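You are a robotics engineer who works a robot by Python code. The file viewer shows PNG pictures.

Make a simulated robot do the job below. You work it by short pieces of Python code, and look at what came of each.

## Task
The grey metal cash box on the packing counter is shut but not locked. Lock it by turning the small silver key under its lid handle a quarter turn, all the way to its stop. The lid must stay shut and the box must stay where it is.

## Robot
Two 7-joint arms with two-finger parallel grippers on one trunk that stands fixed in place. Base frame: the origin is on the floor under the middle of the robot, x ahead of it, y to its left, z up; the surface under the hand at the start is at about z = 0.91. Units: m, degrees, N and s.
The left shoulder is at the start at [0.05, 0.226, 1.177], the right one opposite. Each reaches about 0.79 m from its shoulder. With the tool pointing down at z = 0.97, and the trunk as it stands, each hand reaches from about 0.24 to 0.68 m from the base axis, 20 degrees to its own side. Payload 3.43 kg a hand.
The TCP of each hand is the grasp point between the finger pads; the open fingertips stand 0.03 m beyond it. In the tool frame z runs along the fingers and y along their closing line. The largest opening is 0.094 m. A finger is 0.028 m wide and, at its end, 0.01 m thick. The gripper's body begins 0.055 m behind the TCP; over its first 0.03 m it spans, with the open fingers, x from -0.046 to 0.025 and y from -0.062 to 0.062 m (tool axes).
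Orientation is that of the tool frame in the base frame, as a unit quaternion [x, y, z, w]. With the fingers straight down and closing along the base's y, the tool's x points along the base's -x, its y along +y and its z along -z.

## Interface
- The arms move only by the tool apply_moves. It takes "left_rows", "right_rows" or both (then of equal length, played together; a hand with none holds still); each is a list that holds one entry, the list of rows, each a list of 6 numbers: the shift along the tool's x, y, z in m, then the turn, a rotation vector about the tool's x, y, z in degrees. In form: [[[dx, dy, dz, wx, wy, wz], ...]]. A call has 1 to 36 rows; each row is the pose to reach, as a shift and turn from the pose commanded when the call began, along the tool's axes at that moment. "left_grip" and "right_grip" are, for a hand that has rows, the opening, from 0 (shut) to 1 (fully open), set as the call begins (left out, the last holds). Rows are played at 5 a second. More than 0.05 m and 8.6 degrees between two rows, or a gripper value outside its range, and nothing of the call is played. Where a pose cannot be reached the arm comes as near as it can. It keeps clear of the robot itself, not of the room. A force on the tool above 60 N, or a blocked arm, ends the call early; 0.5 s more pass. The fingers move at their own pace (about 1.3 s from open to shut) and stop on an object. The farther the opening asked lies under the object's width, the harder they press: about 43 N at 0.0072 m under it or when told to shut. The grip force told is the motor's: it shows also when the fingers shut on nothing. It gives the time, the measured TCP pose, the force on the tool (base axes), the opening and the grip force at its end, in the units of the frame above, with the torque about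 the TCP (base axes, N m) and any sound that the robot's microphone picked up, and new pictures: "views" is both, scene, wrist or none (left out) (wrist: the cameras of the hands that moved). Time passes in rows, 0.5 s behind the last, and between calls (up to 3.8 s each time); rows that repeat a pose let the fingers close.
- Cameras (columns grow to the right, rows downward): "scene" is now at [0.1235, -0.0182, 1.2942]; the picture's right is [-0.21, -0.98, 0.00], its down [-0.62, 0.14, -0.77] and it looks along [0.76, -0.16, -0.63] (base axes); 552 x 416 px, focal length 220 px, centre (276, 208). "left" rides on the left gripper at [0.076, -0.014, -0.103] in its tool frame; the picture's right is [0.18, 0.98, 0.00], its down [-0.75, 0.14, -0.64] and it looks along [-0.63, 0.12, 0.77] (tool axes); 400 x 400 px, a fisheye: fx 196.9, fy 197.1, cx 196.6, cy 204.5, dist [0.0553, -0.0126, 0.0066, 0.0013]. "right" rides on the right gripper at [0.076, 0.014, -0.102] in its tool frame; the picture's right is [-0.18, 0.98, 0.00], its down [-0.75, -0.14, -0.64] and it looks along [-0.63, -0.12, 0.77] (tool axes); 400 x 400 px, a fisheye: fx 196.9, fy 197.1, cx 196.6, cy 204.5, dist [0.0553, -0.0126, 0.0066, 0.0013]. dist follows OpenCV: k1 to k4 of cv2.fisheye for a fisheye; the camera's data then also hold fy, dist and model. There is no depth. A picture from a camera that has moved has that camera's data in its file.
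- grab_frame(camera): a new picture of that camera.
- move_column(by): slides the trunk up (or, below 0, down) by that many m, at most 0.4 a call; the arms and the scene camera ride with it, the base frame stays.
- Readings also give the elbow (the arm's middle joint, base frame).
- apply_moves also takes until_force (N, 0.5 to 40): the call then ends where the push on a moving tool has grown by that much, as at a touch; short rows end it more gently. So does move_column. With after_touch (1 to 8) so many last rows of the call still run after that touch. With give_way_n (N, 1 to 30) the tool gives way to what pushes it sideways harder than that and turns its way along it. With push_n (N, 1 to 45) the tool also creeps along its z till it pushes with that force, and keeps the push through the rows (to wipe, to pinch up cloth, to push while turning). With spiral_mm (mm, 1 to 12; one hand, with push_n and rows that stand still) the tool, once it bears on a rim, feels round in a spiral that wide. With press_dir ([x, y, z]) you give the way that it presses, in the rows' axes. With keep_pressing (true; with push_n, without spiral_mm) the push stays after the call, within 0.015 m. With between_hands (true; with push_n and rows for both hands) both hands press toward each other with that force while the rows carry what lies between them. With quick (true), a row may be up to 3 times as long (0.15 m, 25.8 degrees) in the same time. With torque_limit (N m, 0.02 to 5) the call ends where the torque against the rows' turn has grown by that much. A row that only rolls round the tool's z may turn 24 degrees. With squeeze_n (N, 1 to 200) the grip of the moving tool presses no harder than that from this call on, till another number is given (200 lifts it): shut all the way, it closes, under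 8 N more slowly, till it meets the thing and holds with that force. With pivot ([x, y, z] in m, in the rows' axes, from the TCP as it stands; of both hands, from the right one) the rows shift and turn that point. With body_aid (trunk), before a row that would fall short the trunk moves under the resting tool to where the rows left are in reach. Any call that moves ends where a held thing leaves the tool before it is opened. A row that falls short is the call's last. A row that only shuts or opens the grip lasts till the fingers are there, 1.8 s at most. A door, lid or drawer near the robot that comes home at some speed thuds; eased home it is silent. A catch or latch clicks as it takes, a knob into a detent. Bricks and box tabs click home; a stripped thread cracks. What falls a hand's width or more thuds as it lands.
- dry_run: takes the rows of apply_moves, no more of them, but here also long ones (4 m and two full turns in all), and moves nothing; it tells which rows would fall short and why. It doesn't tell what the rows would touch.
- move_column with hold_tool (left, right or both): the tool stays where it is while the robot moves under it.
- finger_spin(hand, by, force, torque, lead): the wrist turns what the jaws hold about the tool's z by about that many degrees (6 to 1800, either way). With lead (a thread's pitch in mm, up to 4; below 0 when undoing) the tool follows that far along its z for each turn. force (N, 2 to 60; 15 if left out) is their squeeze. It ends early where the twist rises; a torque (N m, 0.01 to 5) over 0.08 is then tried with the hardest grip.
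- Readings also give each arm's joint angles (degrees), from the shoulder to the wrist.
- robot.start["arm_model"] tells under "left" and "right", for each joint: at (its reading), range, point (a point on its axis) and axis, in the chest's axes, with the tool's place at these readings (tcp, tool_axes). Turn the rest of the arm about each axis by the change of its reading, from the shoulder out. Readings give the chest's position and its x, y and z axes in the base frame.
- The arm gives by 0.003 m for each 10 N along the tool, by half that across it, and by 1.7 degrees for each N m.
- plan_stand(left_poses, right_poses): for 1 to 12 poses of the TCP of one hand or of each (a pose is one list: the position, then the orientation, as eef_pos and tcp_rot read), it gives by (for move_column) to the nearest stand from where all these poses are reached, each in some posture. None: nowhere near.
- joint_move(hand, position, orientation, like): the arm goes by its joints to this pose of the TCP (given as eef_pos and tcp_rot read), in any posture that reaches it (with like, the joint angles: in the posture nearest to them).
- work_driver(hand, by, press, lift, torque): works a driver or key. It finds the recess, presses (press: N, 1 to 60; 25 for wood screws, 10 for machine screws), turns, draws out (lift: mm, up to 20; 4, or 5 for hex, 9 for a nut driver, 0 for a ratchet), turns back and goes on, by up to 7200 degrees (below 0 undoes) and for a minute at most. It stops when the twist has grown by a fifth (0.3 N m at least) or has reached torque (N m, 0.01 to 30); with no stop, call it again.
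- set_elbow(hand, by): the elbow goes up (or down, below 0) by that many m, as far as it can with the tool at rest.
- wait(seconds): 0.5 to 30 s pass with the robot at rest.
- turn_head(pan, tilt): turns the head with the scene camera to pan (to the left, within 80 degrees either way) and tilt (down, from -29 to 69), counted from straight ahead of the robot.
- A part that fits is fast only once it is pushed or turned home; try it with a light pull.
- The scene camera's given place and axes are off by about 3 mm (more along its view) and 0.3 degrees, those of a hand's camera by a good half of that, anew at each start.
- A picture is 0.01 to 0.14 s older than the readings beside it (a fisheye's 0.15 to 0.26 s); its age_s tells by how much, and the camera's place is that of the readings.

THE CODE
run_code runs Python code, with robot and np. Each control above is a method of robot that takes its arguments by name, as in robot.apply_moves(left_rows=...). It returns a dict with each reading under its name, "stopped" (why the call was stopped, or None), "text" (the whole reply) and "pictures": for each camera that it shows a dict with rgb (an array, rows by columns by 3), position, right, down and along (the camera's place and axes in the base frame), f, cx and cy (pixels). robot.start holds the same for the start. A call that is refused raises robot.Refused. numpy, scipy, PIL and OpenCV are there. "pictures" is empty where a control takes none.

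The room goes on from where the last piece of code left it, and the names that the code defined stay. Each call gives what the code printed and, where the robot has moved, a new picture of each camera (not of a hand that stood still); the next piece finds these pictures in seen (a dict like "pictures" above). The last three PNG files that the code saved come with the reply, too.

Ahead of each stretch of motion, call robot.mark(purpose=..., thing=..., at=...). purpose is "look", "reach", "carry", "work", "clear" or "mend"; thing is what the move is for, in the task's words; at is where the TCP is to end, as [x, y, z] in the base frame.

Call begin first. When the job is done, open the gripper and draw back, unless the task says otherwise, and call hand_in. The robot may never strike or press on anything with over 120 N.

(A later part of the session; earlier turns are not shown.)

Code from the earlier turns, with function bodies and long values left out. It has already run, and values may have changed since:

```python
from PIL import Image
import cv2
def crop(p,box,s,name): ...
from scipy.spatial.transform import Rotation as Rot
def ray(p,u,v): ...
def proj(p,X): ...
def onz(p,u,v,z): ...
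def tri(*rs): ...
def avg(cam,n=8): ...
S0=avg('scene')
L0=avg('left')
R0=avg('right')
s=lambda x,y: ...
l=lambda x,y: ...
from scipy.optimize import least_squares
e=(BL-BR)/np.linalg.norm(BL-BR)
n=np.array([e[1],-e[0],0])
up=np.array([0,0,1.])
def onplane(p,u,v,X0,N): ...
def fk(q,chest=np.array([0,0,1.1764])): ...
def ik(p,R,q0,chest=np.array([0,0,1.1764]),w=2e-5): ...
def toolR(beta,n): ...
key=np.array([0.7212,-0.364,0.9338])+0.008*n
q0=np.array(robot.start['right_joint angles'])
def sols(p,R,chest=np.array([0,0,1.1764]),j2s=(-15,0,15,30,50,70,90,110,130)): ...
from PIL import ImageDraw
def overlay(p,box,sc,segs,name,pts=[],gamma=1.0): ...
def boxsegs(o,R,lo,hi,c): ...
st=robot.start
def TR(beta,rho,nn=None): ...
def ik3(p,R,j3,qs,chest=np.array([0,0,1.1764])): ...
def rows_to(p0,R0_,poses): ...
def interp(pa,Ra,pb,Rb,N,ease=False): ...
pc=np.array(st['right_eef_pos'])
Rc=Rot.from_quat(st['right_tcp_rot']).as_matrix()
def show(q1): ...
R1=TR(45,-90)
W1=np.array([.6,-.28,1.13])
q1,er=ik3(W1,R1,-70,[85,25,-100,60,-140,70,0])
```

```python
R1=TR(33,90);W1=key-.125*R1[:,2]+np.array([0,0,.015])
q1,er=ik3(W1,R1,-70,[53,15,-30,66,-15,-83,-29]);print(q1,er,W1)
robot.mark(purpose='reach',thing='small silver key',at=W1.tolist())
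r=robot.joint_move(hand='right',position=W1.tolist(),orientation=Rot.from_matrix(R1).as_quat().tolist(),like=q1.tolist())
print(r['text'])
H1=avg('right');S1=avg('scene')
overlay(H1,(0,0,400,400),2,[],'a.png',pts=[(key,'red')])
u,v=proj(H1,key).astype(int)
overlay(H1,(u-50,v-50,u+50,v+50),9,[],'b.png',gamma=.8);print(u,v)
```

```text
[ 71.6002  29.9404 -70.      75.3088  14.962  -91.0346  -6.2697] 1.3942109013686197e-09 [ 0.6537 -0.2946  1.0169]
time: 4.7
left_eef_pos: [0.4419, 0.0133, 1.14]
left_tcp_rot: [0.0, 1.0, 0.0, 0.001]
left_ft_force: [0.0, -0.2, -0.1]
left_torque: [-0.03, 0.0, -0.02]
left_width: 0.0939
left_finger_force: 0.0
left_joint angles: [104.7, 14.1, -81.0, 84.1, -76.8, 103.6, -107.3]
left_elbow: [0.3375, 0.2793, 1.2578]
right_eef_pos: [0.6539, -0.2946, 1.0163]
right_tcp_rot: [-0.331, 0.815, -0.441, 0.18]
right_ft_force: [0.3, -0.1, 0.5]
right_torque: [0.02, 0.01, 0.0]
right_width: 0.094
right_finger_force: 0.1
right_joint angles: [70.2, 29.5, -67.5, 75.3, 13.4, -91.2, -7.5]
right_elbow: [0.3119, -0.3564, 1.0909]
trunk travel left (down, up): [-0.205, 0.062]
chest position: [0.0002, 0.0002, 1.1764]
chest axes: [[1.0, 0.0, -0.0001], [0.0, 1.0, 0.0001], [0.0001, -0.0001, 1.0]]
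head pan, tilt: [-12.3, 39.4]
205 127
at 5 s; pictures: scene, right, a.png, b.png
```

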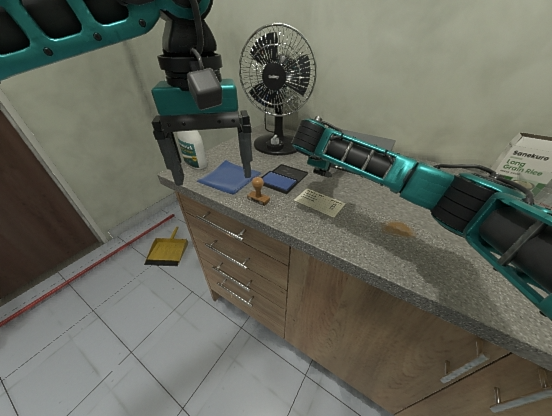

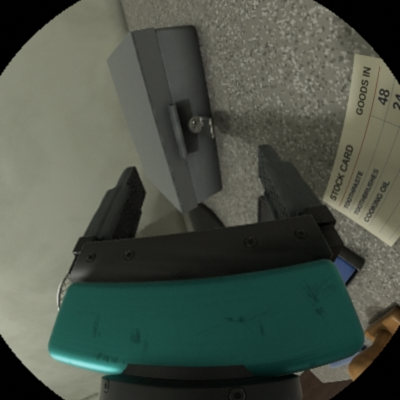

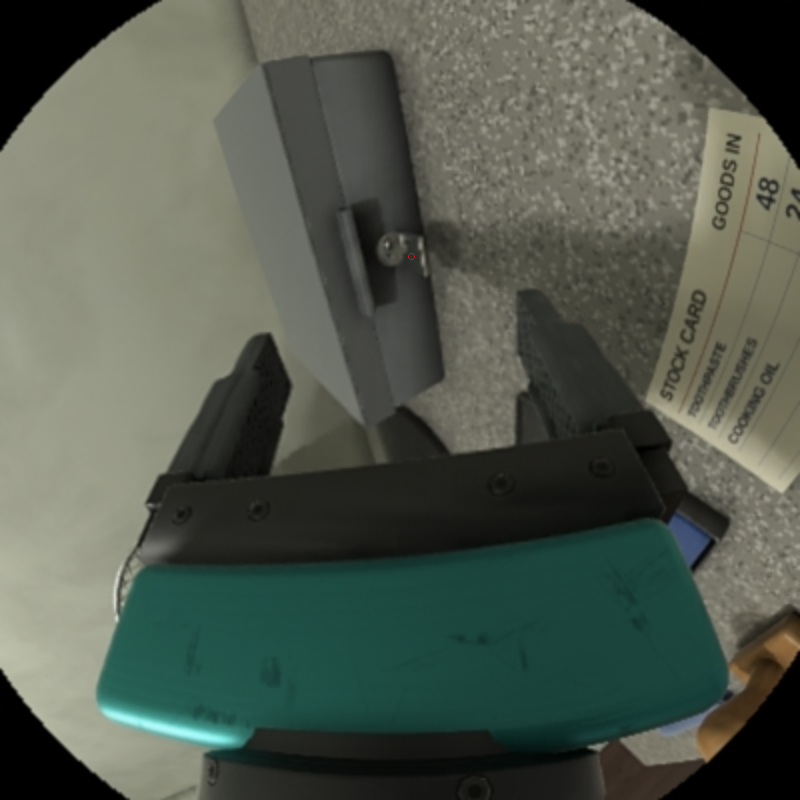

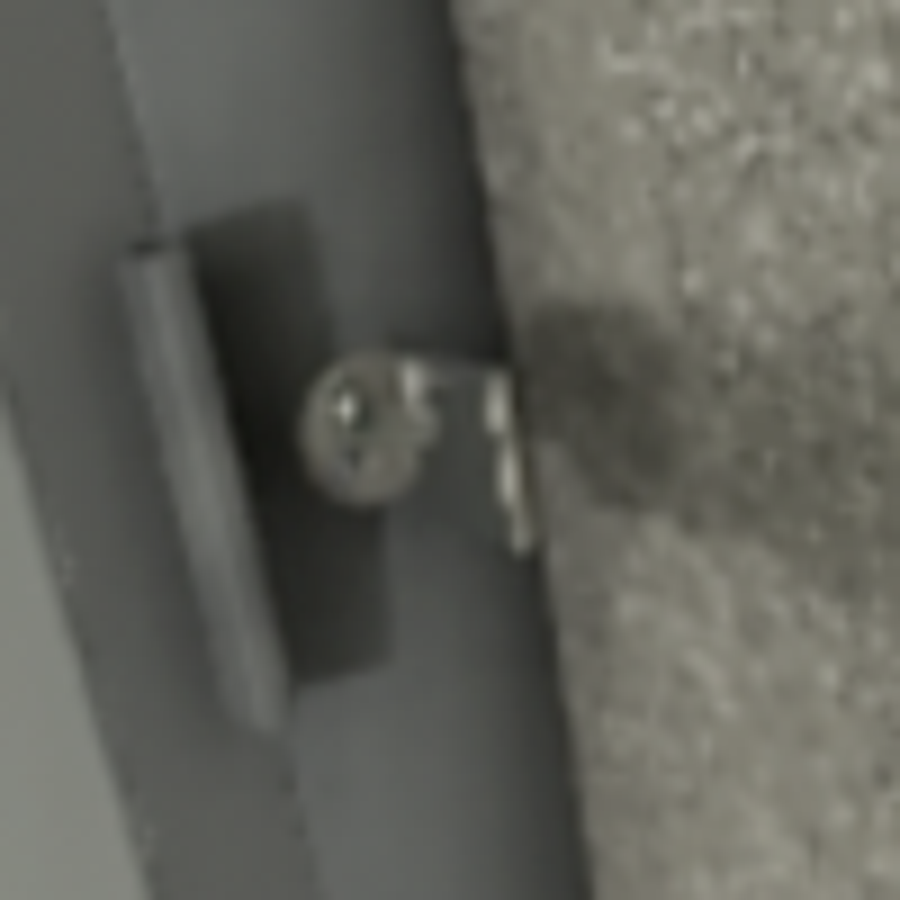

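```python
h=lambda x,y:(155+x/9-.5,77+y/9-.5)
h2=lambda x,y:(x/2-.5,y/2-.5)
sc_=lambda x,y:(325+x/24-.5,145+y/24-.5)
print('bowR',tri(ray(H1,*h(497,372)),ray(S0,*sc_(415,562)),ray(L0,*l(266,352))))
print('bowL',tri(ray(H1,*h(523,552)),ray(S0,*sc_(255,515)),ray(L0,*l(318,393))))
print('lock',tri(ray(H1,*h(370,428)),ray(S0,*sc_(425,445)),ray(L0,*l(257,415))))
print('BR',tri(ray(S0,*s(742,585)),ray(L0,*l(45,140)),ray(H1,*h2(389,51))))
print('BL',tri(ray(S0,*s(138,412)),ray(H1,*h2(444,377))))
print('TR',tri(ray(S0,*s(812,390)),ray(H1,*h2(263,64))))
print('TL',tri(ray(S0,*s(147,236)),ray(H1,*h2(365,426))))
def enh(p,box,sc,name,lo,hi):
    a=np.clip((p['rgb'].astype(float)-lo)/(hi-lo),0,1)*255
    q=dict(p);q['rgb']=a.astype(np.uint8);return q
overlay(enh(H1,0,0,0,20,130),(180,105,225,150),20,[],'a.png')
overlay(H1,(100,15,240,225),5,[],'b.png',gamma=.8)
```

```text
bowR (array([ 0.7148, -0.3736,  0.9311]), [np.float64(0.0021653877814790047), np.float64(0.0011899206820978434), np.float64(0.0021360588602333734)])
bowL (array([ 0.7273, -0.3541,  0.9342]), [np.float64(0.0011256830403522902), np.float64(0.0006326747927414394), np.float64(0.0013566503347542398)])
lock (array([ 0.7439, -0.388 ,  0.9337]), [np.float64(0.0016191927724893776), np.float64(0.0013179000335125683), np.float64(0.0028610873620603995)])
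BR (array([ 0.655 , -0.4724,  0.9098]), [np.float64(0.0005822705899495989), np.float64(0.0031233302429633726), np.float64(0.0025594632490978067)])
BL (array([ 0.837 , -0.3051,  0.9038]), [np.float64(0.0014818050469752651), np.float64(0.001481805046975543)])
TR (array([ 0.6492, -0.4696,  0.9878]), [np.float64(0.0016454888909864752), np.float64(0.0016454888909866996)])
TL (array([ 0.8376, -0.3016,  0.9833]), [np.float64(0.001252435958131411), np.float64(0.001252435958131363)])
at 5 s; pictures: a.png, b.png
```

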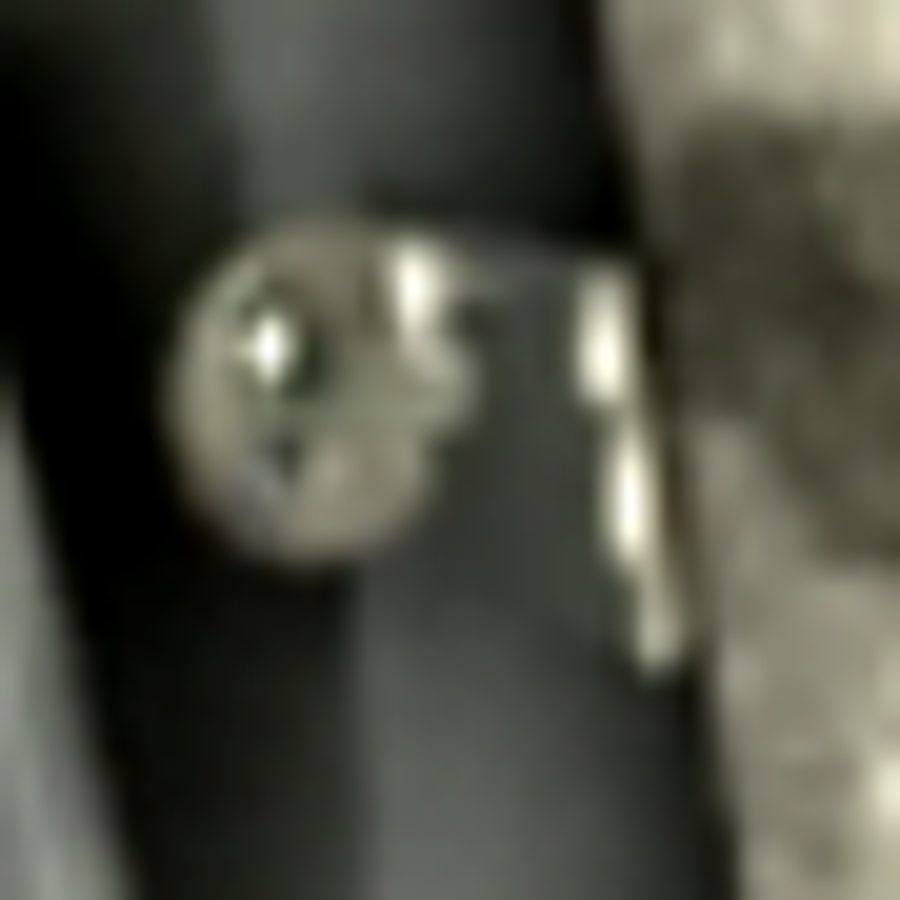

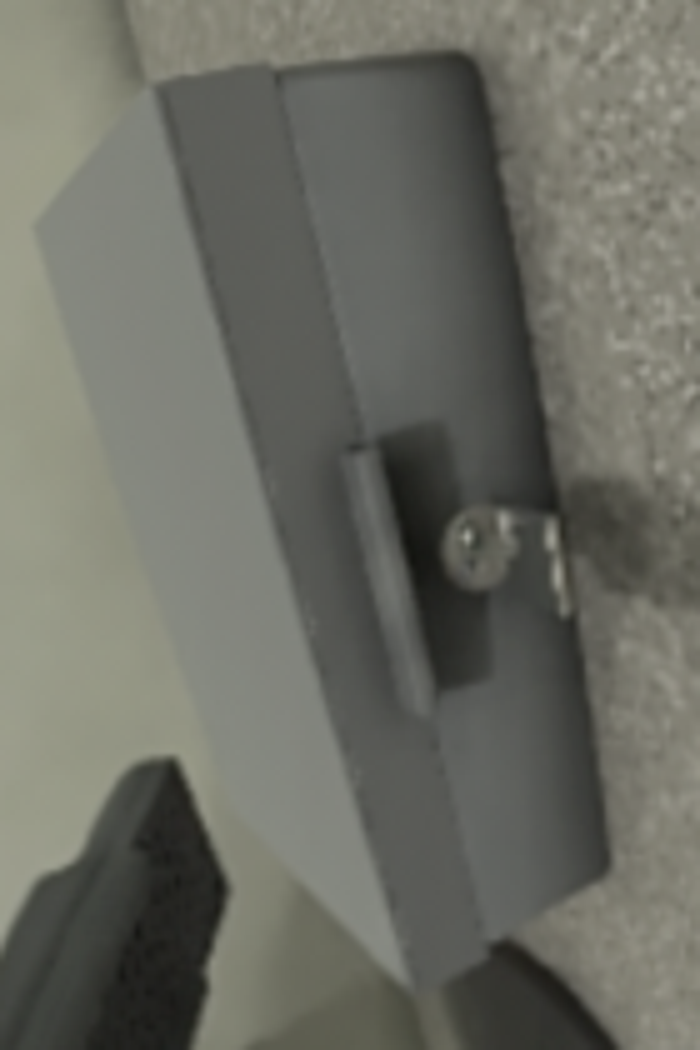

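```python
h5=lambda x,y:(100+x/5-.5,15+y/5-.5)
for A,B,z in (((153,85),(415,995),.984),((478,60),(612,865),.906),((497,372),(523,552),None)):
    a,b=(onz(H1,*h5(*A),z),onz(H1,*h5(*B),z)) if z else (onz(H1,*h(*A),.933),onz(H1,*h(*B),.933))
    d=b-a;print(a,b,np.linalg.norm(d),np.degrees(np.arctan2(d[1],d[0]))-90,(a+b)/2)
tip=np.array([.721,-.364,.933])
R2=TR(28,90);W2=tip-.055*R2[:,2]
rows=rows_to(W1,R1,interp(W1,R1,W2,R2,6,True))
print(robot.dry_run(right_rows=rows)['text'])
robot.mark(purpose='reach',thing='small silver key',at=W2.tolist())
r=robot.apply_moves(right_rows=rows,right_grip=0.25)
def rep(r): print(r['stopped'],'|',' | '.join(x for x in r['text'].split('\n') if not x.startswith(('left','head','trunk','chest axes'))))
rep(r)
H2=avg('right');S2=avg('scene');L2=avg('left')
u,v=proj(H2,tip).astype(int);print(u,v)
overlay(H2,(u-60,v-50,u+40,v+50),9,[],'a.png',gamma=.8,pts=[(tip,'red')])
overlay(L2,(0,100,140,260),6,[],'b.png',gamma=.8)
```

```text
[ 0.6535 -0.4782  0.984 ] [ 0.8397 -0.3005  0.984 ] 0.2573853752693285 -46.354083347754944 [ 0.7466 -0.3893  0.984 ]
[ 0.6553 -0.4724  0.906 ] [ 0.8272 -0.3047  0.906 ] 0.240189704525076 -45.70598148261552 [ 0.7413 -0.3885  0.906 ]
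[ 0.7085 -0.3714  0.933 ] [ 0.7271 -0.3543  0.933 ] 0.025297068098332345 -47.353629139085974 [ 0.7178 -0.3628  0.933 ]
every row is in reach
None | time: 6.3 | right_eef_pos: [0.6869, -0.3295, 0.9579] | right_tcp_rot: [-0.323, 0.794, -0.478, 0.193] | right_ft_force: [-0.5, 0.4, -0.9] | right_torque: [-0.01, -0.01, 0.02] | right_width: 0.0236 | right_finger_force: 0.0 | right_joint angles: [66.5, 26.3, -70.6, 60.4, 5.7, -77.0, -3.5] | right_elbow: [0.3088, -0.3442, 1.0708] | right joints allow a turn about the tool's z of: [210.0, -190.0] | chest position: [-0.0, 0.0001, 1.1764]
193 156
at 6 s; pictures: scene, right, a.png, b.png
```

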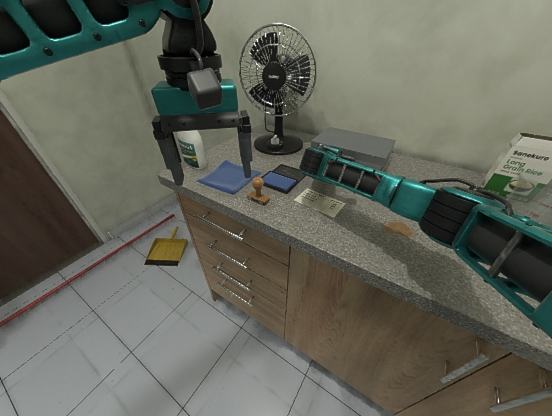

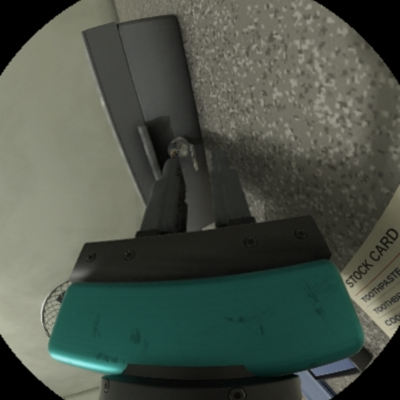

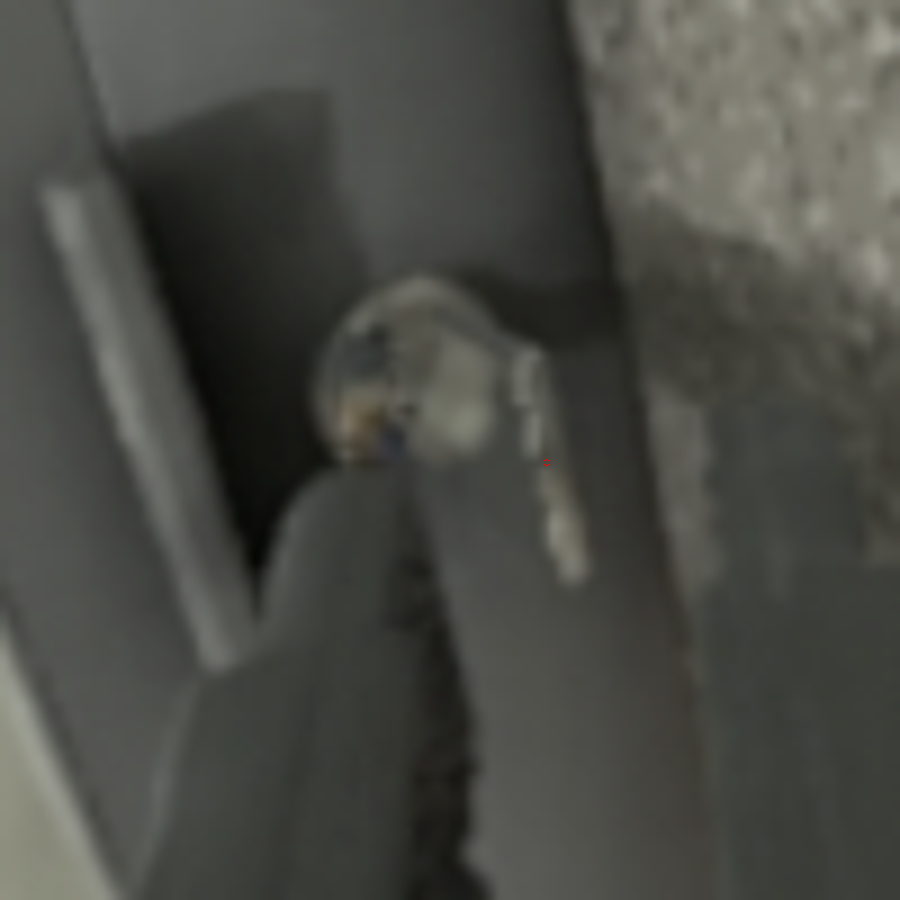

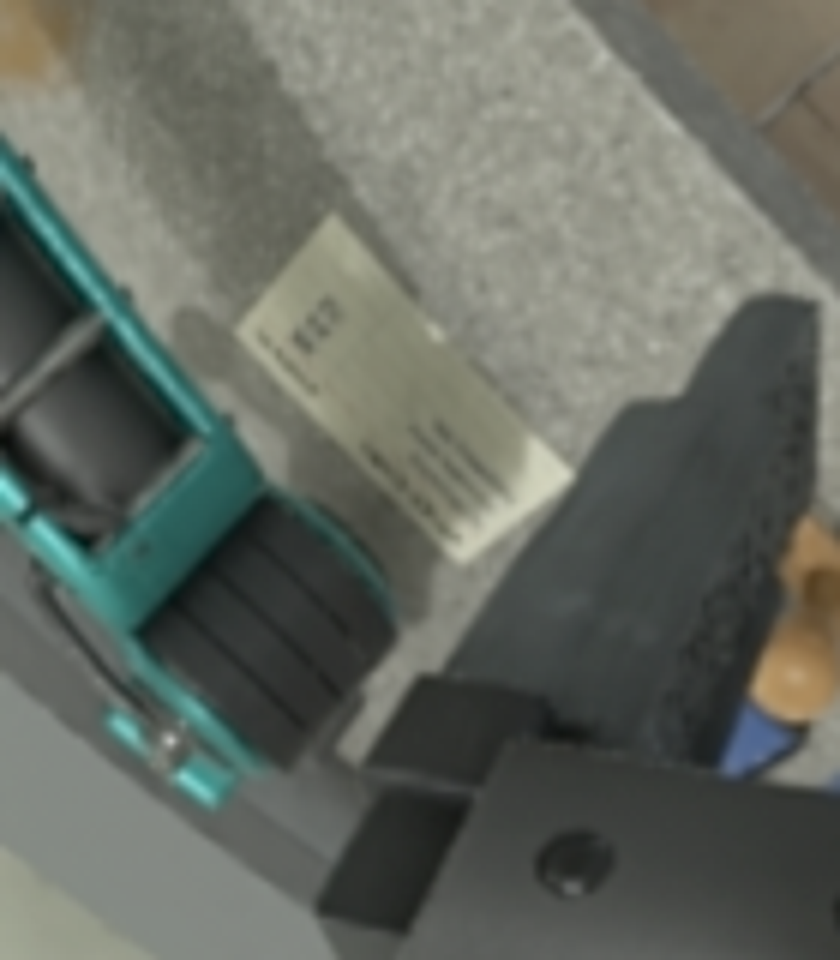

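```python
g=lambda x,y:(133+x/9-.5,106+y/9-.5)
h20=lambda x,y:(180+x/20-.5,105+y/20-.5)
obs={'bowR':[(H1,h20(598,255)),(H2,g(526,342))],'bowL':[(H1,h20(662,675)),(H2,g(574,586))],
 'lock':[(H1,h20(318,395)),(H2,g(412,385))],'hR':[(H1,h(150,252)),(H2,g(70,187))]}
for k,o in obs.items(): print(k,tri(*[ray(p,*uv) for p,uv in o]))
mid=lambda a,b:(np.array(a)+np.array(b))/2
rs=[ray(H1,*mid(h20(598,255),h20(662,675))),ray(H2,*mid(g(526,342),g(574,586))),ray(S0,*sc_(335,540)),ray(L0,*l(292,372))]
print(tri(*rs));print(tri(*rs[:2]))
# counter height by texture
def warp(p,z,c,N=260,res=.0007):
    ii,jj=np.meshgrid(np.arange(N)-N/2,np.arange(N//2)-N/4)
    X=c[None,None,:]+ii[...,None]*res*e+jj[...,None]*res*n;X[...,2]=z
    d=X-p['position'];x,y,zz=d@p['right'],d@p['down'],d@p['along'];rr=np.hypot(x,y);t=np.arctan2(rr,zz);k=p['dist'];td=t*(1+k[0]*t**2+k[1]*t**4+k[2]*t**6+k[3]*t**8)
    G=cv2.cvtColor(p['rgb'],cv2.COLOR_RGB2GRAY).astype(np.float32)
    W=cv2.remap(G,(p['cx']+p['f']*td*x/rr).astype(np.float32),(p['cy']+p['fy']*td*y/rr).astype(np.float32),cv2.INTER_CUBIC)
    return cv2.GaussianBlur(W,(0,0),1.2)-cv2.GaussianBlur(W,(0,0),8)
for c in (tip-.03*n-.08*e,tip-.07*n-.07*e):
    sc=[(np.corrcoef(warp(H1,z,c,120).ravel(),warp(H2,z,c,120).ravel())[0,1],z) for z in np.arange(.895,.92,.0005)];print(max(sc))
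o=np.array(r['right_eef_pos']);Rr=Rot.from_quat(r['right_tcp_rot']).as_matrix();w=r['right_width']/2
Rk=np.c_[n,e,up]
segs=boxsegs(o,Rr,(-.014,w,-.02),(.014,w+.01,.03),'yellow')+boxsegs(o,Rr,(-.014,-w-.01,-.02),(.014,-w,.03),'yellow')
kb=boxsegs(tip,Rk,(0,-.012,-.0015),(.02,.012,.0015),'red')
overlay(enh(H2,0,0,0,15,130),(140,120,250,230),9,segs+kb,'a.png')
overlay(enh(H1,0,0,0,20,130),(180,105,225,150),20,kb,'b.png')
o=np.array(st['right_eef_pos']);Rr=Rot.from_quat(st['right_tcp_rot']).as_matrix();w=.047
overlay(enh(R0,0,0,0,15,160),(90,130,310,240),5,boxsegs(o,Rr,(-.014,w,-.02),(.014,w+.01,.03),'yellow')+boxsegs(o,Rr,(-.014,-w-.01,-.02),(.014,-w,.03),'yellow'),'c.png')
```

```text
bowR (array([ 0.7055, -0.3704,  0.935 ]), [np.float64(0.0002443956259052272), np.float64(0.0002443956259050842)])
bowL (array([ 0.7233, -0.3522,  0.9357]), [np.float64(0.00018847041946748417), np.float64(0.00018847041946759845)])
lock (array([ 0.7376, -0.3841,  0.9361]), [np.float64(0.00044012152522026563), np.float64(0.00044012152522015434)])
hR (array([ 0.707 , -0.403 ,  0.9659]), [np.float64(0.0005049518754569825), np.float64(0.0005049518754569628)])
(array([ 0.721 , -0.3639,  0.9326]), [np.float64(0.0015234155340623837), np.float64(0.00019744239401655242), np.float64(0.0009322645481769691), np.float64(0.0016280142267817658)])
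(array([ 0.7146, -0.3617,  0.9352]), [np.float64(0.0001480048139817722), np.float64(0.00014800481398155604)])
(np.float64(0.37232030073563926), np.float64(0.9064999999999988))
(np.float64(0.3925542516120192), np.float64(0.9049999999999989))
at 6 s; pictures: a.png, b.png, c.png
```

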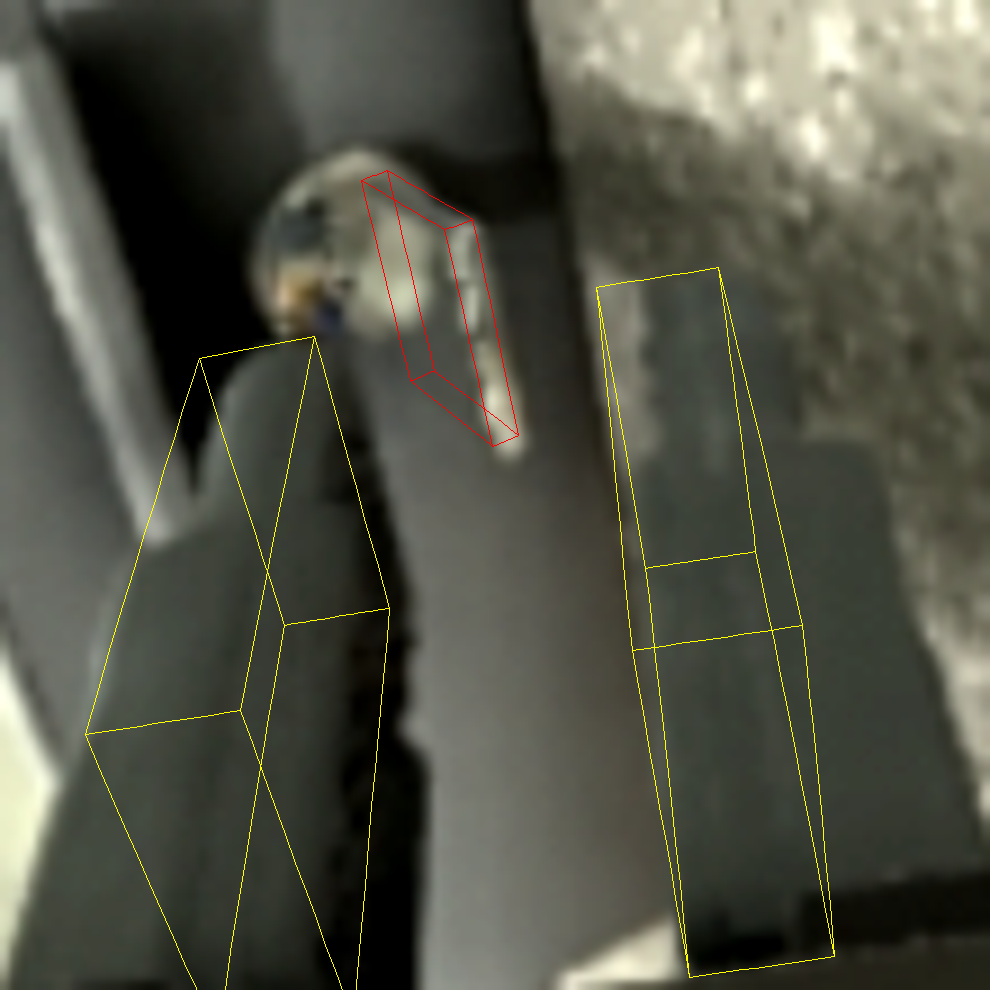

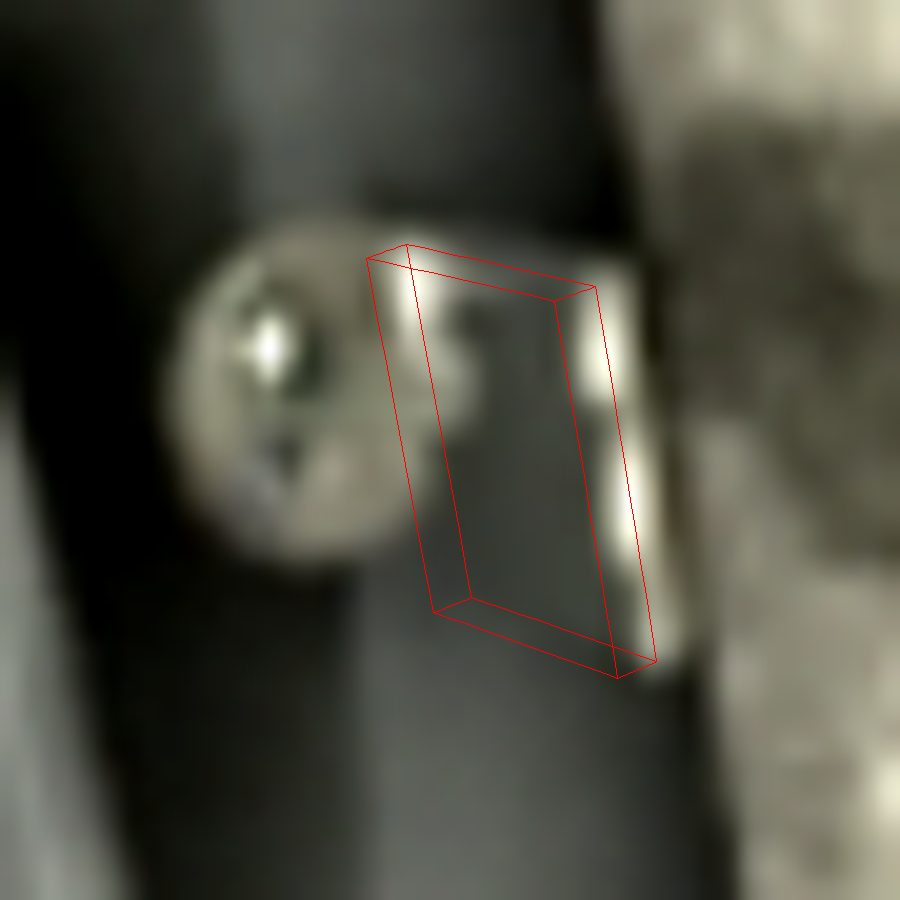

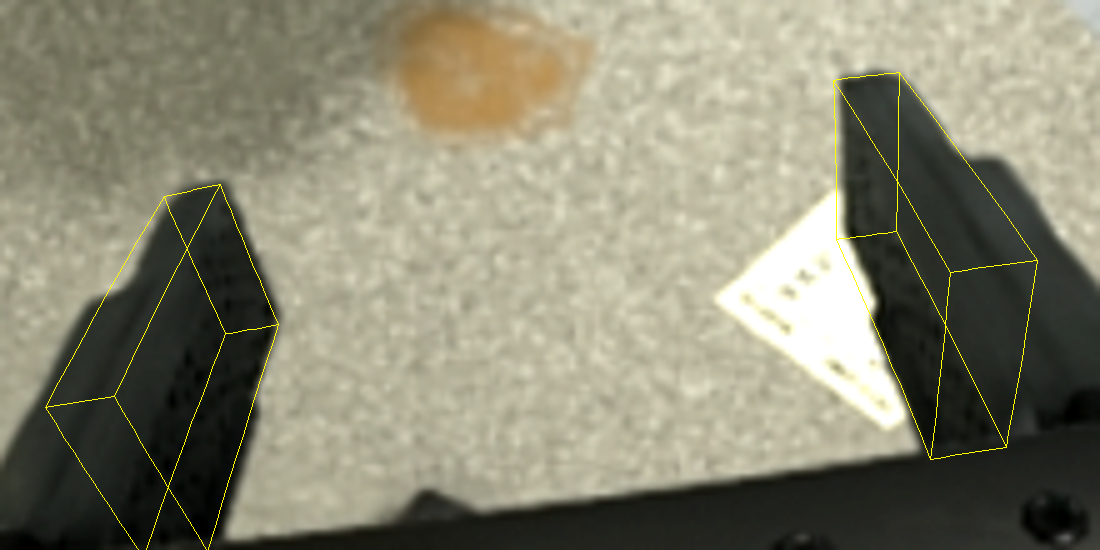

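```python
f=robot.grab_frame(camera='right');print(f['text']);print(f.keys())
def camtool(p,o,Rr): return Rr.T@(p['position']-o),Rr.T@np.c_[p['right'],p['down'],p['along']]
ct,cR=camtool(R0,np.array(st['right_eef_pos']),Rot.from_quat(st['right_tcp_rot']).as_matrix());print(ct,cR)
def toolfrom(p):
    Rr=Rot.from_matrix(np.c_[p['right'],p['down'],p['along']]@cR.T).as_matrix();return p['position']-Rr@ct,Rr
for p,W,R_ in ((H1,W1,R1),(H2,W2,R2),(f['pictures']['right'],W2,R2),(seen['right'],W2,R2)):
    o,Rr=toolfrom(p);print(o,W,p['position'],Rot.from_matrix(R_.T@Rr).as_rotvec(degrees=True),p['age_s'])
H3=avg('right');o,Rr=toolfrom(H3);w=.0118
segs=boxsegs(o,Rr,(-.014,w,-.02),(.014,w+.01,.03),'yellow')+boxsegs(o,Rr,(-.014,-w-.01,-.02),(.014,-w,.03),'yellow')
overlay(enh(H3,0,0,0,15,130),(140,120,250,230),9,segs+kb,'a.png')
```

```text
taken
dict_keys(['stopped', 'text', 'taken', 'pictures'])
[ 0.0755  0.0143 -0.1017] [[-0.1837 -0.7534 -0.6314]
 [ 0.983  -0.1409 -0.1179]
 [-0.0002 -0.6423  0.7665]]
[ 0.6523 -0.295   1.0158] [ 0.6537 -0.2946  1.0169] [ 0.5333 -0.2813  1.0593] [-0.1472 -0.1629 -0.0205] 0.182
[ 0.6859 -0.3278  0.9567] [ 0.6871 -0.3292  0.9588] [ 0.5646 -0.3113  0.9921] [-0.0834  0.0249 -0.1222] 0.181
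[ 0.6859 -0.3278  0.9567] [ 0.6871 -0.3292  0.9588] [ 0.5646 -0.3113  0.9921] [-0.0834  0.0249 -0.1222] 0.181
[ 0.6859 -0.3278  0.9567] [ 0.6871 -0.3292  0.9588] [ 0.5646 -0.3113  0.9921] [-0.0834  0.0249 -0.1222] 0.181
at 6 s; pictures: a.png
```

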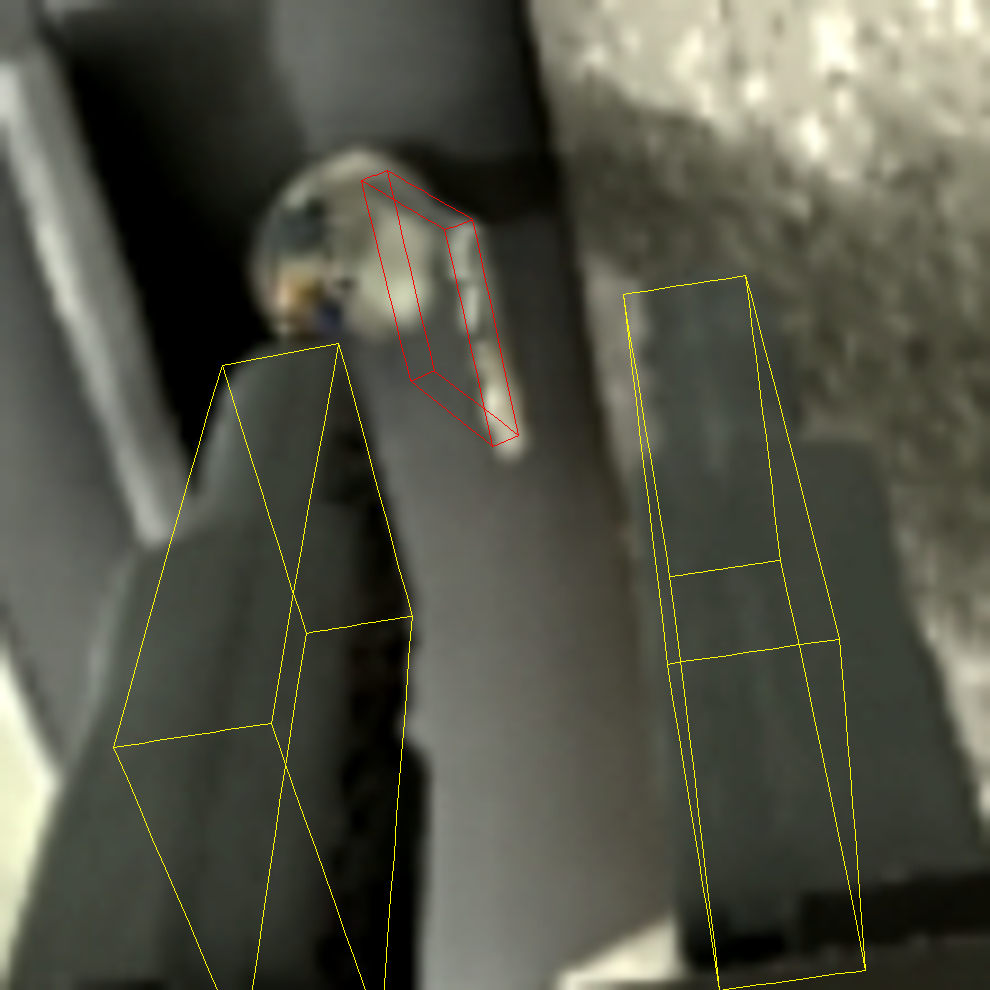

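```python
r=robot.wait(seconds=0.5);rep(r);print(r['right_tcp_rot'],r['right_torque'])
H4=avg('right',4);print(toolfrom(H4)[0],H4['position'])
print(cv2.phaseCorrelate(H3['rgb'][20:150,120:300].mean(2),H4['rgb'][20:150,120:300].mean(2)))
print(fk(np.array(r['right_joint angles']))[0],fk(q0)[0])
```

```text
None | time: 6.8 | right_eef_pos: [0.687, -0.3291, 0.9594] | right_tcp_rot: [-0.323, 0.794, -0.477, 0.192] | right_ft_force: [0.7, 0.0, 0.7] | right_mean force: [0.07, -0.41, 0.28] | right_torque: [0.0, 0.0, -0.01] | right_width: 0.0236 | right_finger_force: 0.1 | right_joint angles: [66.5, 26.5, -70.5, 60.7, 5.8, -77.2, -3.5] | right_elbow: [0.3088, -0.3442, 1.0708] | chest position: [0.0001, 0.0002, 1.1764]
[-0.323, 0.794, -0.477, 0.192] [0.0, 0.0, -0.01]
[ 0.6849 -0.33    0.9577] [ 0.5636 -0.3133  0.9931]
((-0.28196130261440544, 0.3672094104760646), 1.0054262411857606)
[ 0.6867 -0.3287  0.9578] [ 0.3755 -0.3634  1.1546]
at 7 s; pictures: scene
```

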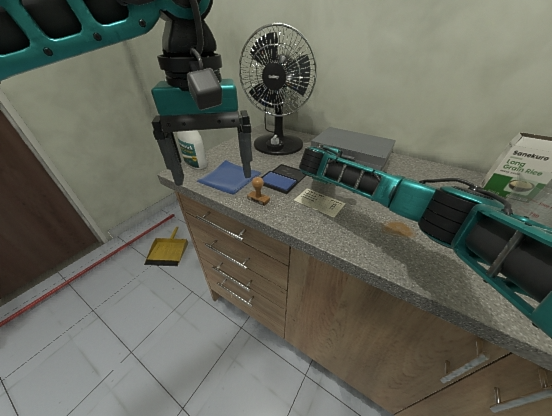

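```python
ctn=np.array([.0758,.0141,-.1019])
def camat(p,o,Rr,dt=np.zeros(3),dr=np.zeros(3)):
    q=dict(p);M=Rr@Rot.from_rotvec(dr).as_matrix()@cR
    q['position']=o+Rr@(ctn+dt);q['right'],q['down'],q['along']=M.T;return q
def pert(p,dt,dr):
    q=dict(p);M=Rot.from_rotvec(dr).as_matrix()@np.c_[p['right'],p['down'],p['along']]
    q['position']=p['position']+dt;q['right'],q['down'],q['along']=M.T;return q
overlay(H2,(60,0,220,120),6,[],'a.png',gamma=.8)
overlay(enh(H4,0,0,0,20,130),(160,130,205,175),20,[],'b.png')
overlay(H4,(60,0,220,120),6,[],'a.png',gamma=.8)
```

```text
at 7 s; pictures: b.png, a.png
```

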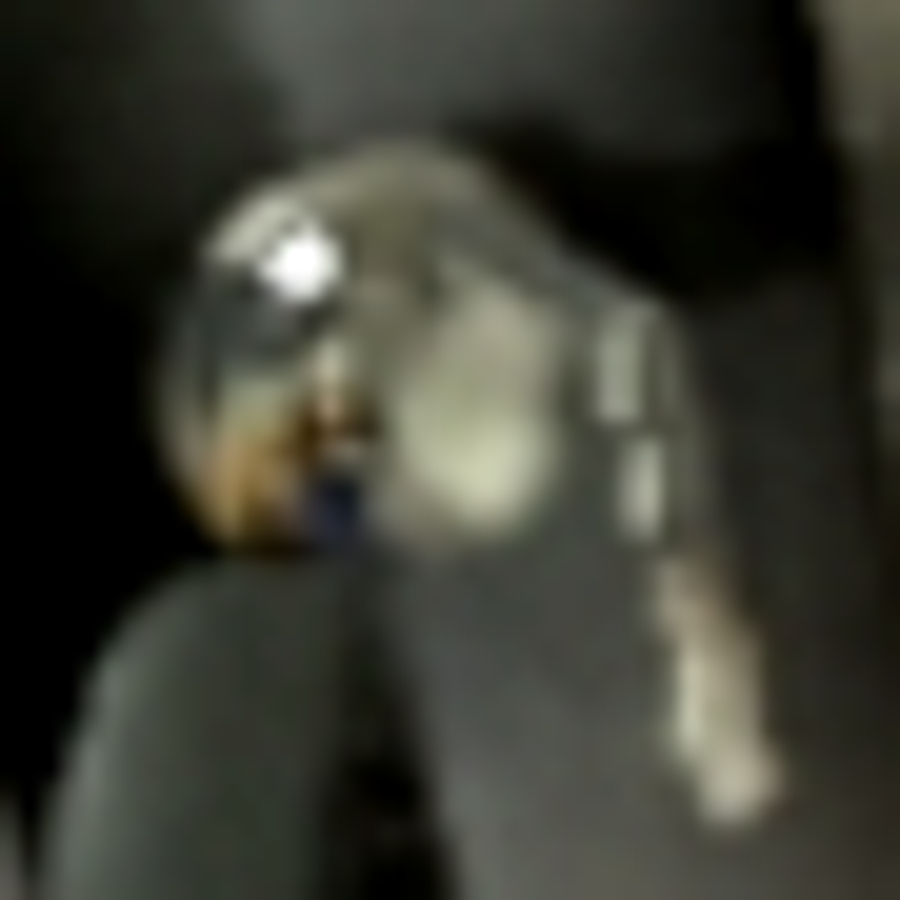

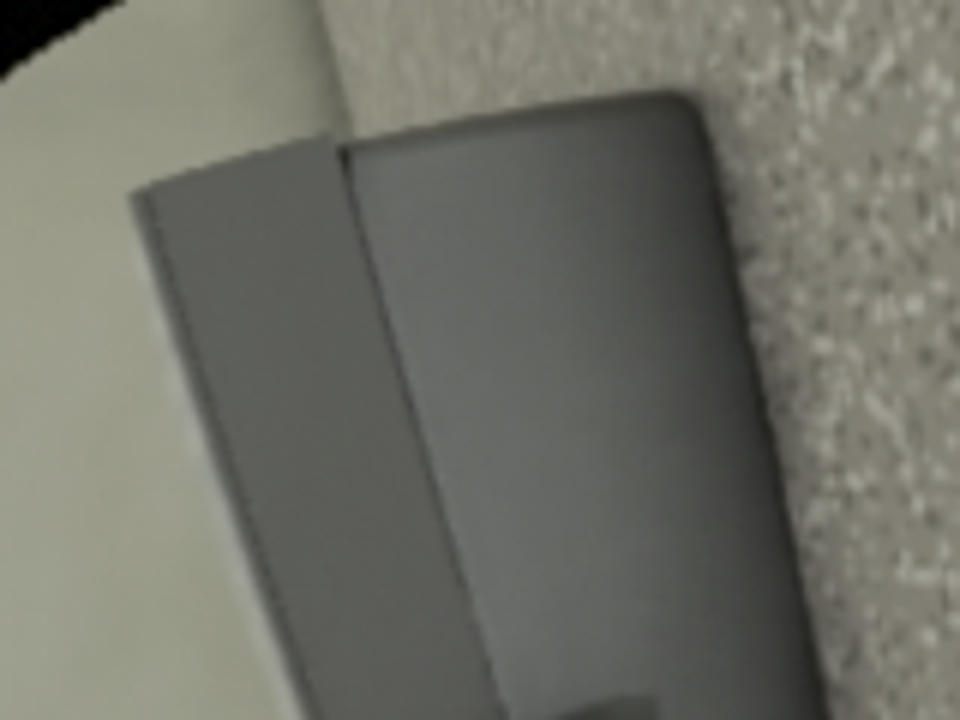

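```python
g20=lambda x,y:(160+x/20-.5,130+y/20-.5); g6=lambda x,y:(60+x/6-.5,y/6-.5); r5=lambda x,y:(90+x/5-.5,130+y/5-.5); g9=lambda x,y:(140+x/9-.5,120+y/9-.5)
def model(x):
    T=x[:3];yaw=x[3];nn=np.array([np.cos(yaw),np.sin(yaw),0]);ee=np.cross(up,nn)
    bw,dl,df,W,zt,zb=x[4:10]
    return dict(bowR=T-bw*ee,bowL=T+bw*ee,lock=T+dl*nn,TR=T+df*nn-W*ee+zt*up,TL=T+df*nn+W*ee+zt*up,BR=T+(df+.002)*nn-(W-.002)*ee+zb*up,BL=T+(df+.002)*nn+(W-.002)*ee+zb*up),nn,ee
def cams(x):
    return dict(H1=camat(H1,W1+x[28:31],R1,x[10:13],x[13:16]),H4=camat(H4,W2+x[31:34],R2,x[10:13],x[13:16]),S=pert(S0,x[16:19],x[19:22]),L=pert(L0,x[22:25],x[25:28]),T=camat(H4,np.zeros(3),np.eye(3),x[10:13],x[13:16]))
OB=[('H1','bowR',h20(608,252),.7),('H1','bowL',h20(668,675),.7),('H1','lock',h20(318,395),.7),('H1','TR',h5(153,85),.7),('H1','TL',h5(415,995),.7),('H1','BR',h5(476,50),1.5),('H1','BL',h5(613,872),1.5),
('H4','bowR',g20(632,298),.7),('H4','bowL',g20(742,822),.7),('H4','lock',g20(355,372),1),('H4','TR',g6(132,192),.7),('H4','BR',g6(700,84),1.5),
('S','bowR',sc_(422,565),.7),('S','bowL',sc_(250,515),.7),('S','lock',sc_(425,440),.7),('S','TR',s(812,390),.5),('S','TL',s(147,236),.5),('S','BR',s(742,585),.8),('S','BL',s(136,414),.8),
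('L','bowR',l(264,350),.7),('L','bowL',l(320,394),.7),('L','lock',l(257,415),.7),('L','BR',l(45,140),1)]
FT=[((.014,-.047,.03),r5(223,183)),((.014,.047,.03),r5(838,79)),((.014,-.0118,.03),g9(342,335)),((.014,.0118,.03),g9(640,288))]
sig=np.r_[[.0015]*3,[.003]*3,[.003]*3,[.005]*3,[.002]*3,[.004]*3,[.0007]*6]
def res(x):
    M,_,_=model(x);C=cams(x)
    return np.r_[np.concatenate([(proj(C[c],M[k])-uv)/sg for c,k,uv,sg in OB]),np.concatenate([(proj(C['T'],X)-uv)/.8 for X,uv in FT]),x[10:]/sig]
x0=np.r_[tip,np.radians(-46),.012,.03,.033,.125,.05,-.027,np.zeros(24)]
so=least_squares(res,x0,x_scale=.001);x=so.x;cov=np.linalg.inv(so.jac.T@so.jac)
print(x[:3],np.degrees(x[3]),x[4:10]);print(np.sqrt(np.diag(cov))[:10]);print(x[10:16],x[28:]);print(so.fun.round(1))
M,nn,ee=model(x);Rk=np.c_[nn,ee,up];print('sd n,e,z',np.sqrt(np.diag(Rk.T@cov[:3,:3]@Rk)))
C=cams(x);kb=boxsegs(x[:3],Rk,(0,-x[4],-.0015),(.02,x[4],.0015),'red')
overlay(enh(C['H4'],0,0,0,20,130),(160,130,205,175),20,kb,'a.png')
overlay(enh(C['H1'],0,0,0,20,130),(180,105,225,150),20,kb,'b.png')
```

```text
[ 0.7154 -0.3613  0.9381] -45.34277683647415 [ 0.0126  0.0346  0.036   0.1238  0.0506 -0.0284]
[0.0024 0.0011 0.0013 0.0087 0.0004 0.0014 0.0022 0.0012 0.0011 0.0017]
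[-0.0007 -0.0005  0.0002  0.0006  0.0001 -0.0012] [ 0.0002 -0.0003  0.0003 -0.0001  0.0003 -0.0004]
[-0.5  0.6  0.1 -0.3 -0.2 -0.8 -0.4  0.2  0.6 -0.1 -0.3  0.3  0.   0.2
 -0.2  0.2  0.3  0.5  0.9 -0.7 -0.  -0.4 -0.2  0.5  0.1 -0.2 -0.  -0.1
 -0.1 -0.2  0.   0.3  0.3 -0.4 -0.3  0.2  0.   0.4 -0.5 -0.3 -0.2  0.5
  0.4 -0.1  0.2 -0.5  0.2 -0.5  0.2 -0.3  0.6  0.4 -1.2  0.3 -0.4 -0.4
  0.2  0.2  0.  -0.4  0.1 -0.2  0.2  0.  -0.4 -0.3 -0.3 -0.2 -0.  -0.
  0.2 -0.4  0.2 -0.4  0.5 -0.1  0.5 -0.5]
sd n,e,z [0.0024 0.0012 0.0013]
at 7 s; pictures: a.png, b.png
```

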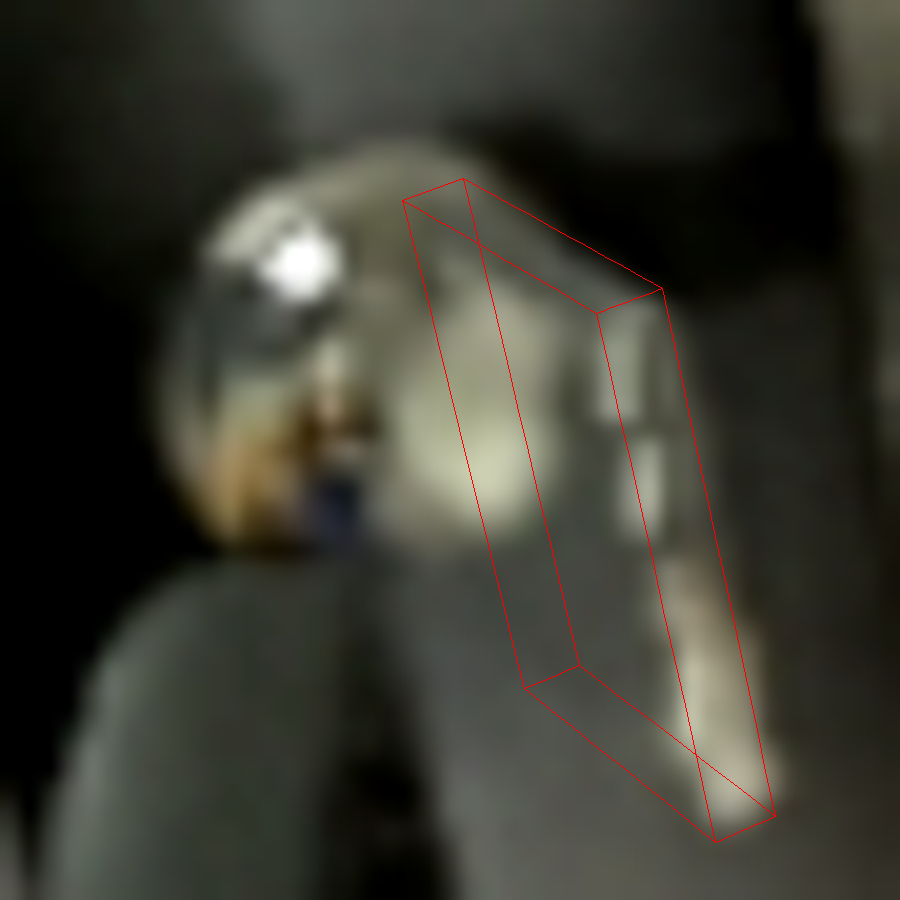

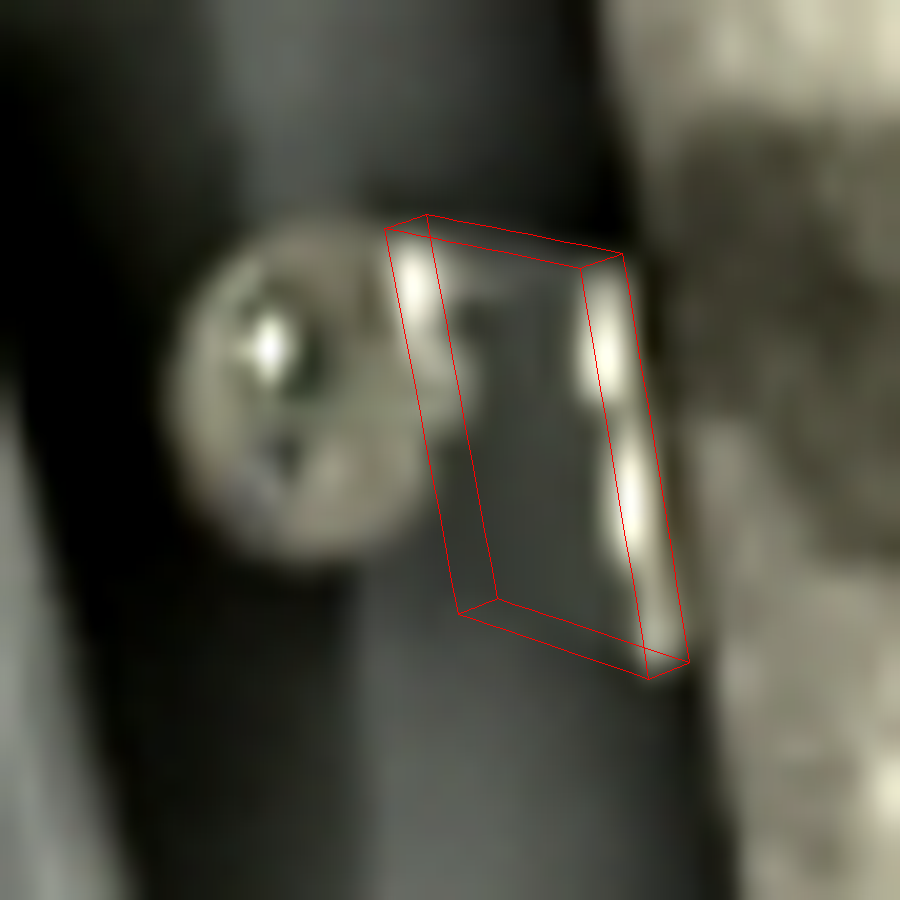

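```python
T=x[:3].copy();n=nn;e=ee;xfit=x.copy()
G=T+.0065*n; ZG=.0237
R3=TR(23,90);W3=G-ZG*R3[:,2]
path=interp(W2,R2,W3,R3,6,True)
for p_,R_ in [(W2,R2)]+path: print(R_.T@(T-p_))
rows=rows_to(W2,R2,path)
print(robot.dry_run(right_rows=rows)['text'])
robot.mark(purpose='reach',thing='small silver key',at=W3.tolist())
r=robot.apply_moves(right_rows=rows,right_grip=0.19,until_force=5);rep(r)
H5=avg('right')
def view(p,o,Rr,name,th=0,lo=15,hi=130,box=(140,110,240,210),sc=9):
    c=camat(p,o,Rr,xfit[10:13],xfit[13:16]);Rk=Rot.from_rotvec(n*np.radians(th)).as_matrix()@np.c_[n,e,up]
    overlay(enh(c,0,0,0,lo,hi),box,sc,boxsegs(T,Rk,(0,-.0126,-.0015),(.02,.0126,.0015),'red'),name,pts=[(M[k],'lime') for k in ('lock','TR','TL','BR','BL')])
view(H5,W3,R3,'a.png')
```

```text
[ 0.0021 -0.0018  0.0474]
[ 0.0019 -0.001   0.0439]
[0.0015 0.     0.0387]
[0.0011 0.001  0.0326]
[0.0007 0.0018 0.0266]
[0.0003 0.0023 0.0213]
[-0.      0.0025  0.0177]
every row is in reach
None | time: 8.6 | right_eef_pos: [0.7049, -0.3508, 0.9472] | right_tcp_rot: [-0.315, 0.774, -0.508, 0.21] | right_ft_force: [-0.2, 0.4, -0.1] | right_torque: [-0.03, -0.05, 0.0] | right_width: 0.0174 | right_finger_force: 0.0 | right_joint angles: [66.2, 24.6, -72.1, 52.3, 0.7, -69.7, -0.4] | right_elbow: [0.3104, -0.3343, 1.0674] | right joints allow a turn about the tool's z of: [200.0, -200.0] | chest position: [0.0001, 0.0002, 1.1764]
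at 9 s; pictures: scene, right, a.png
```

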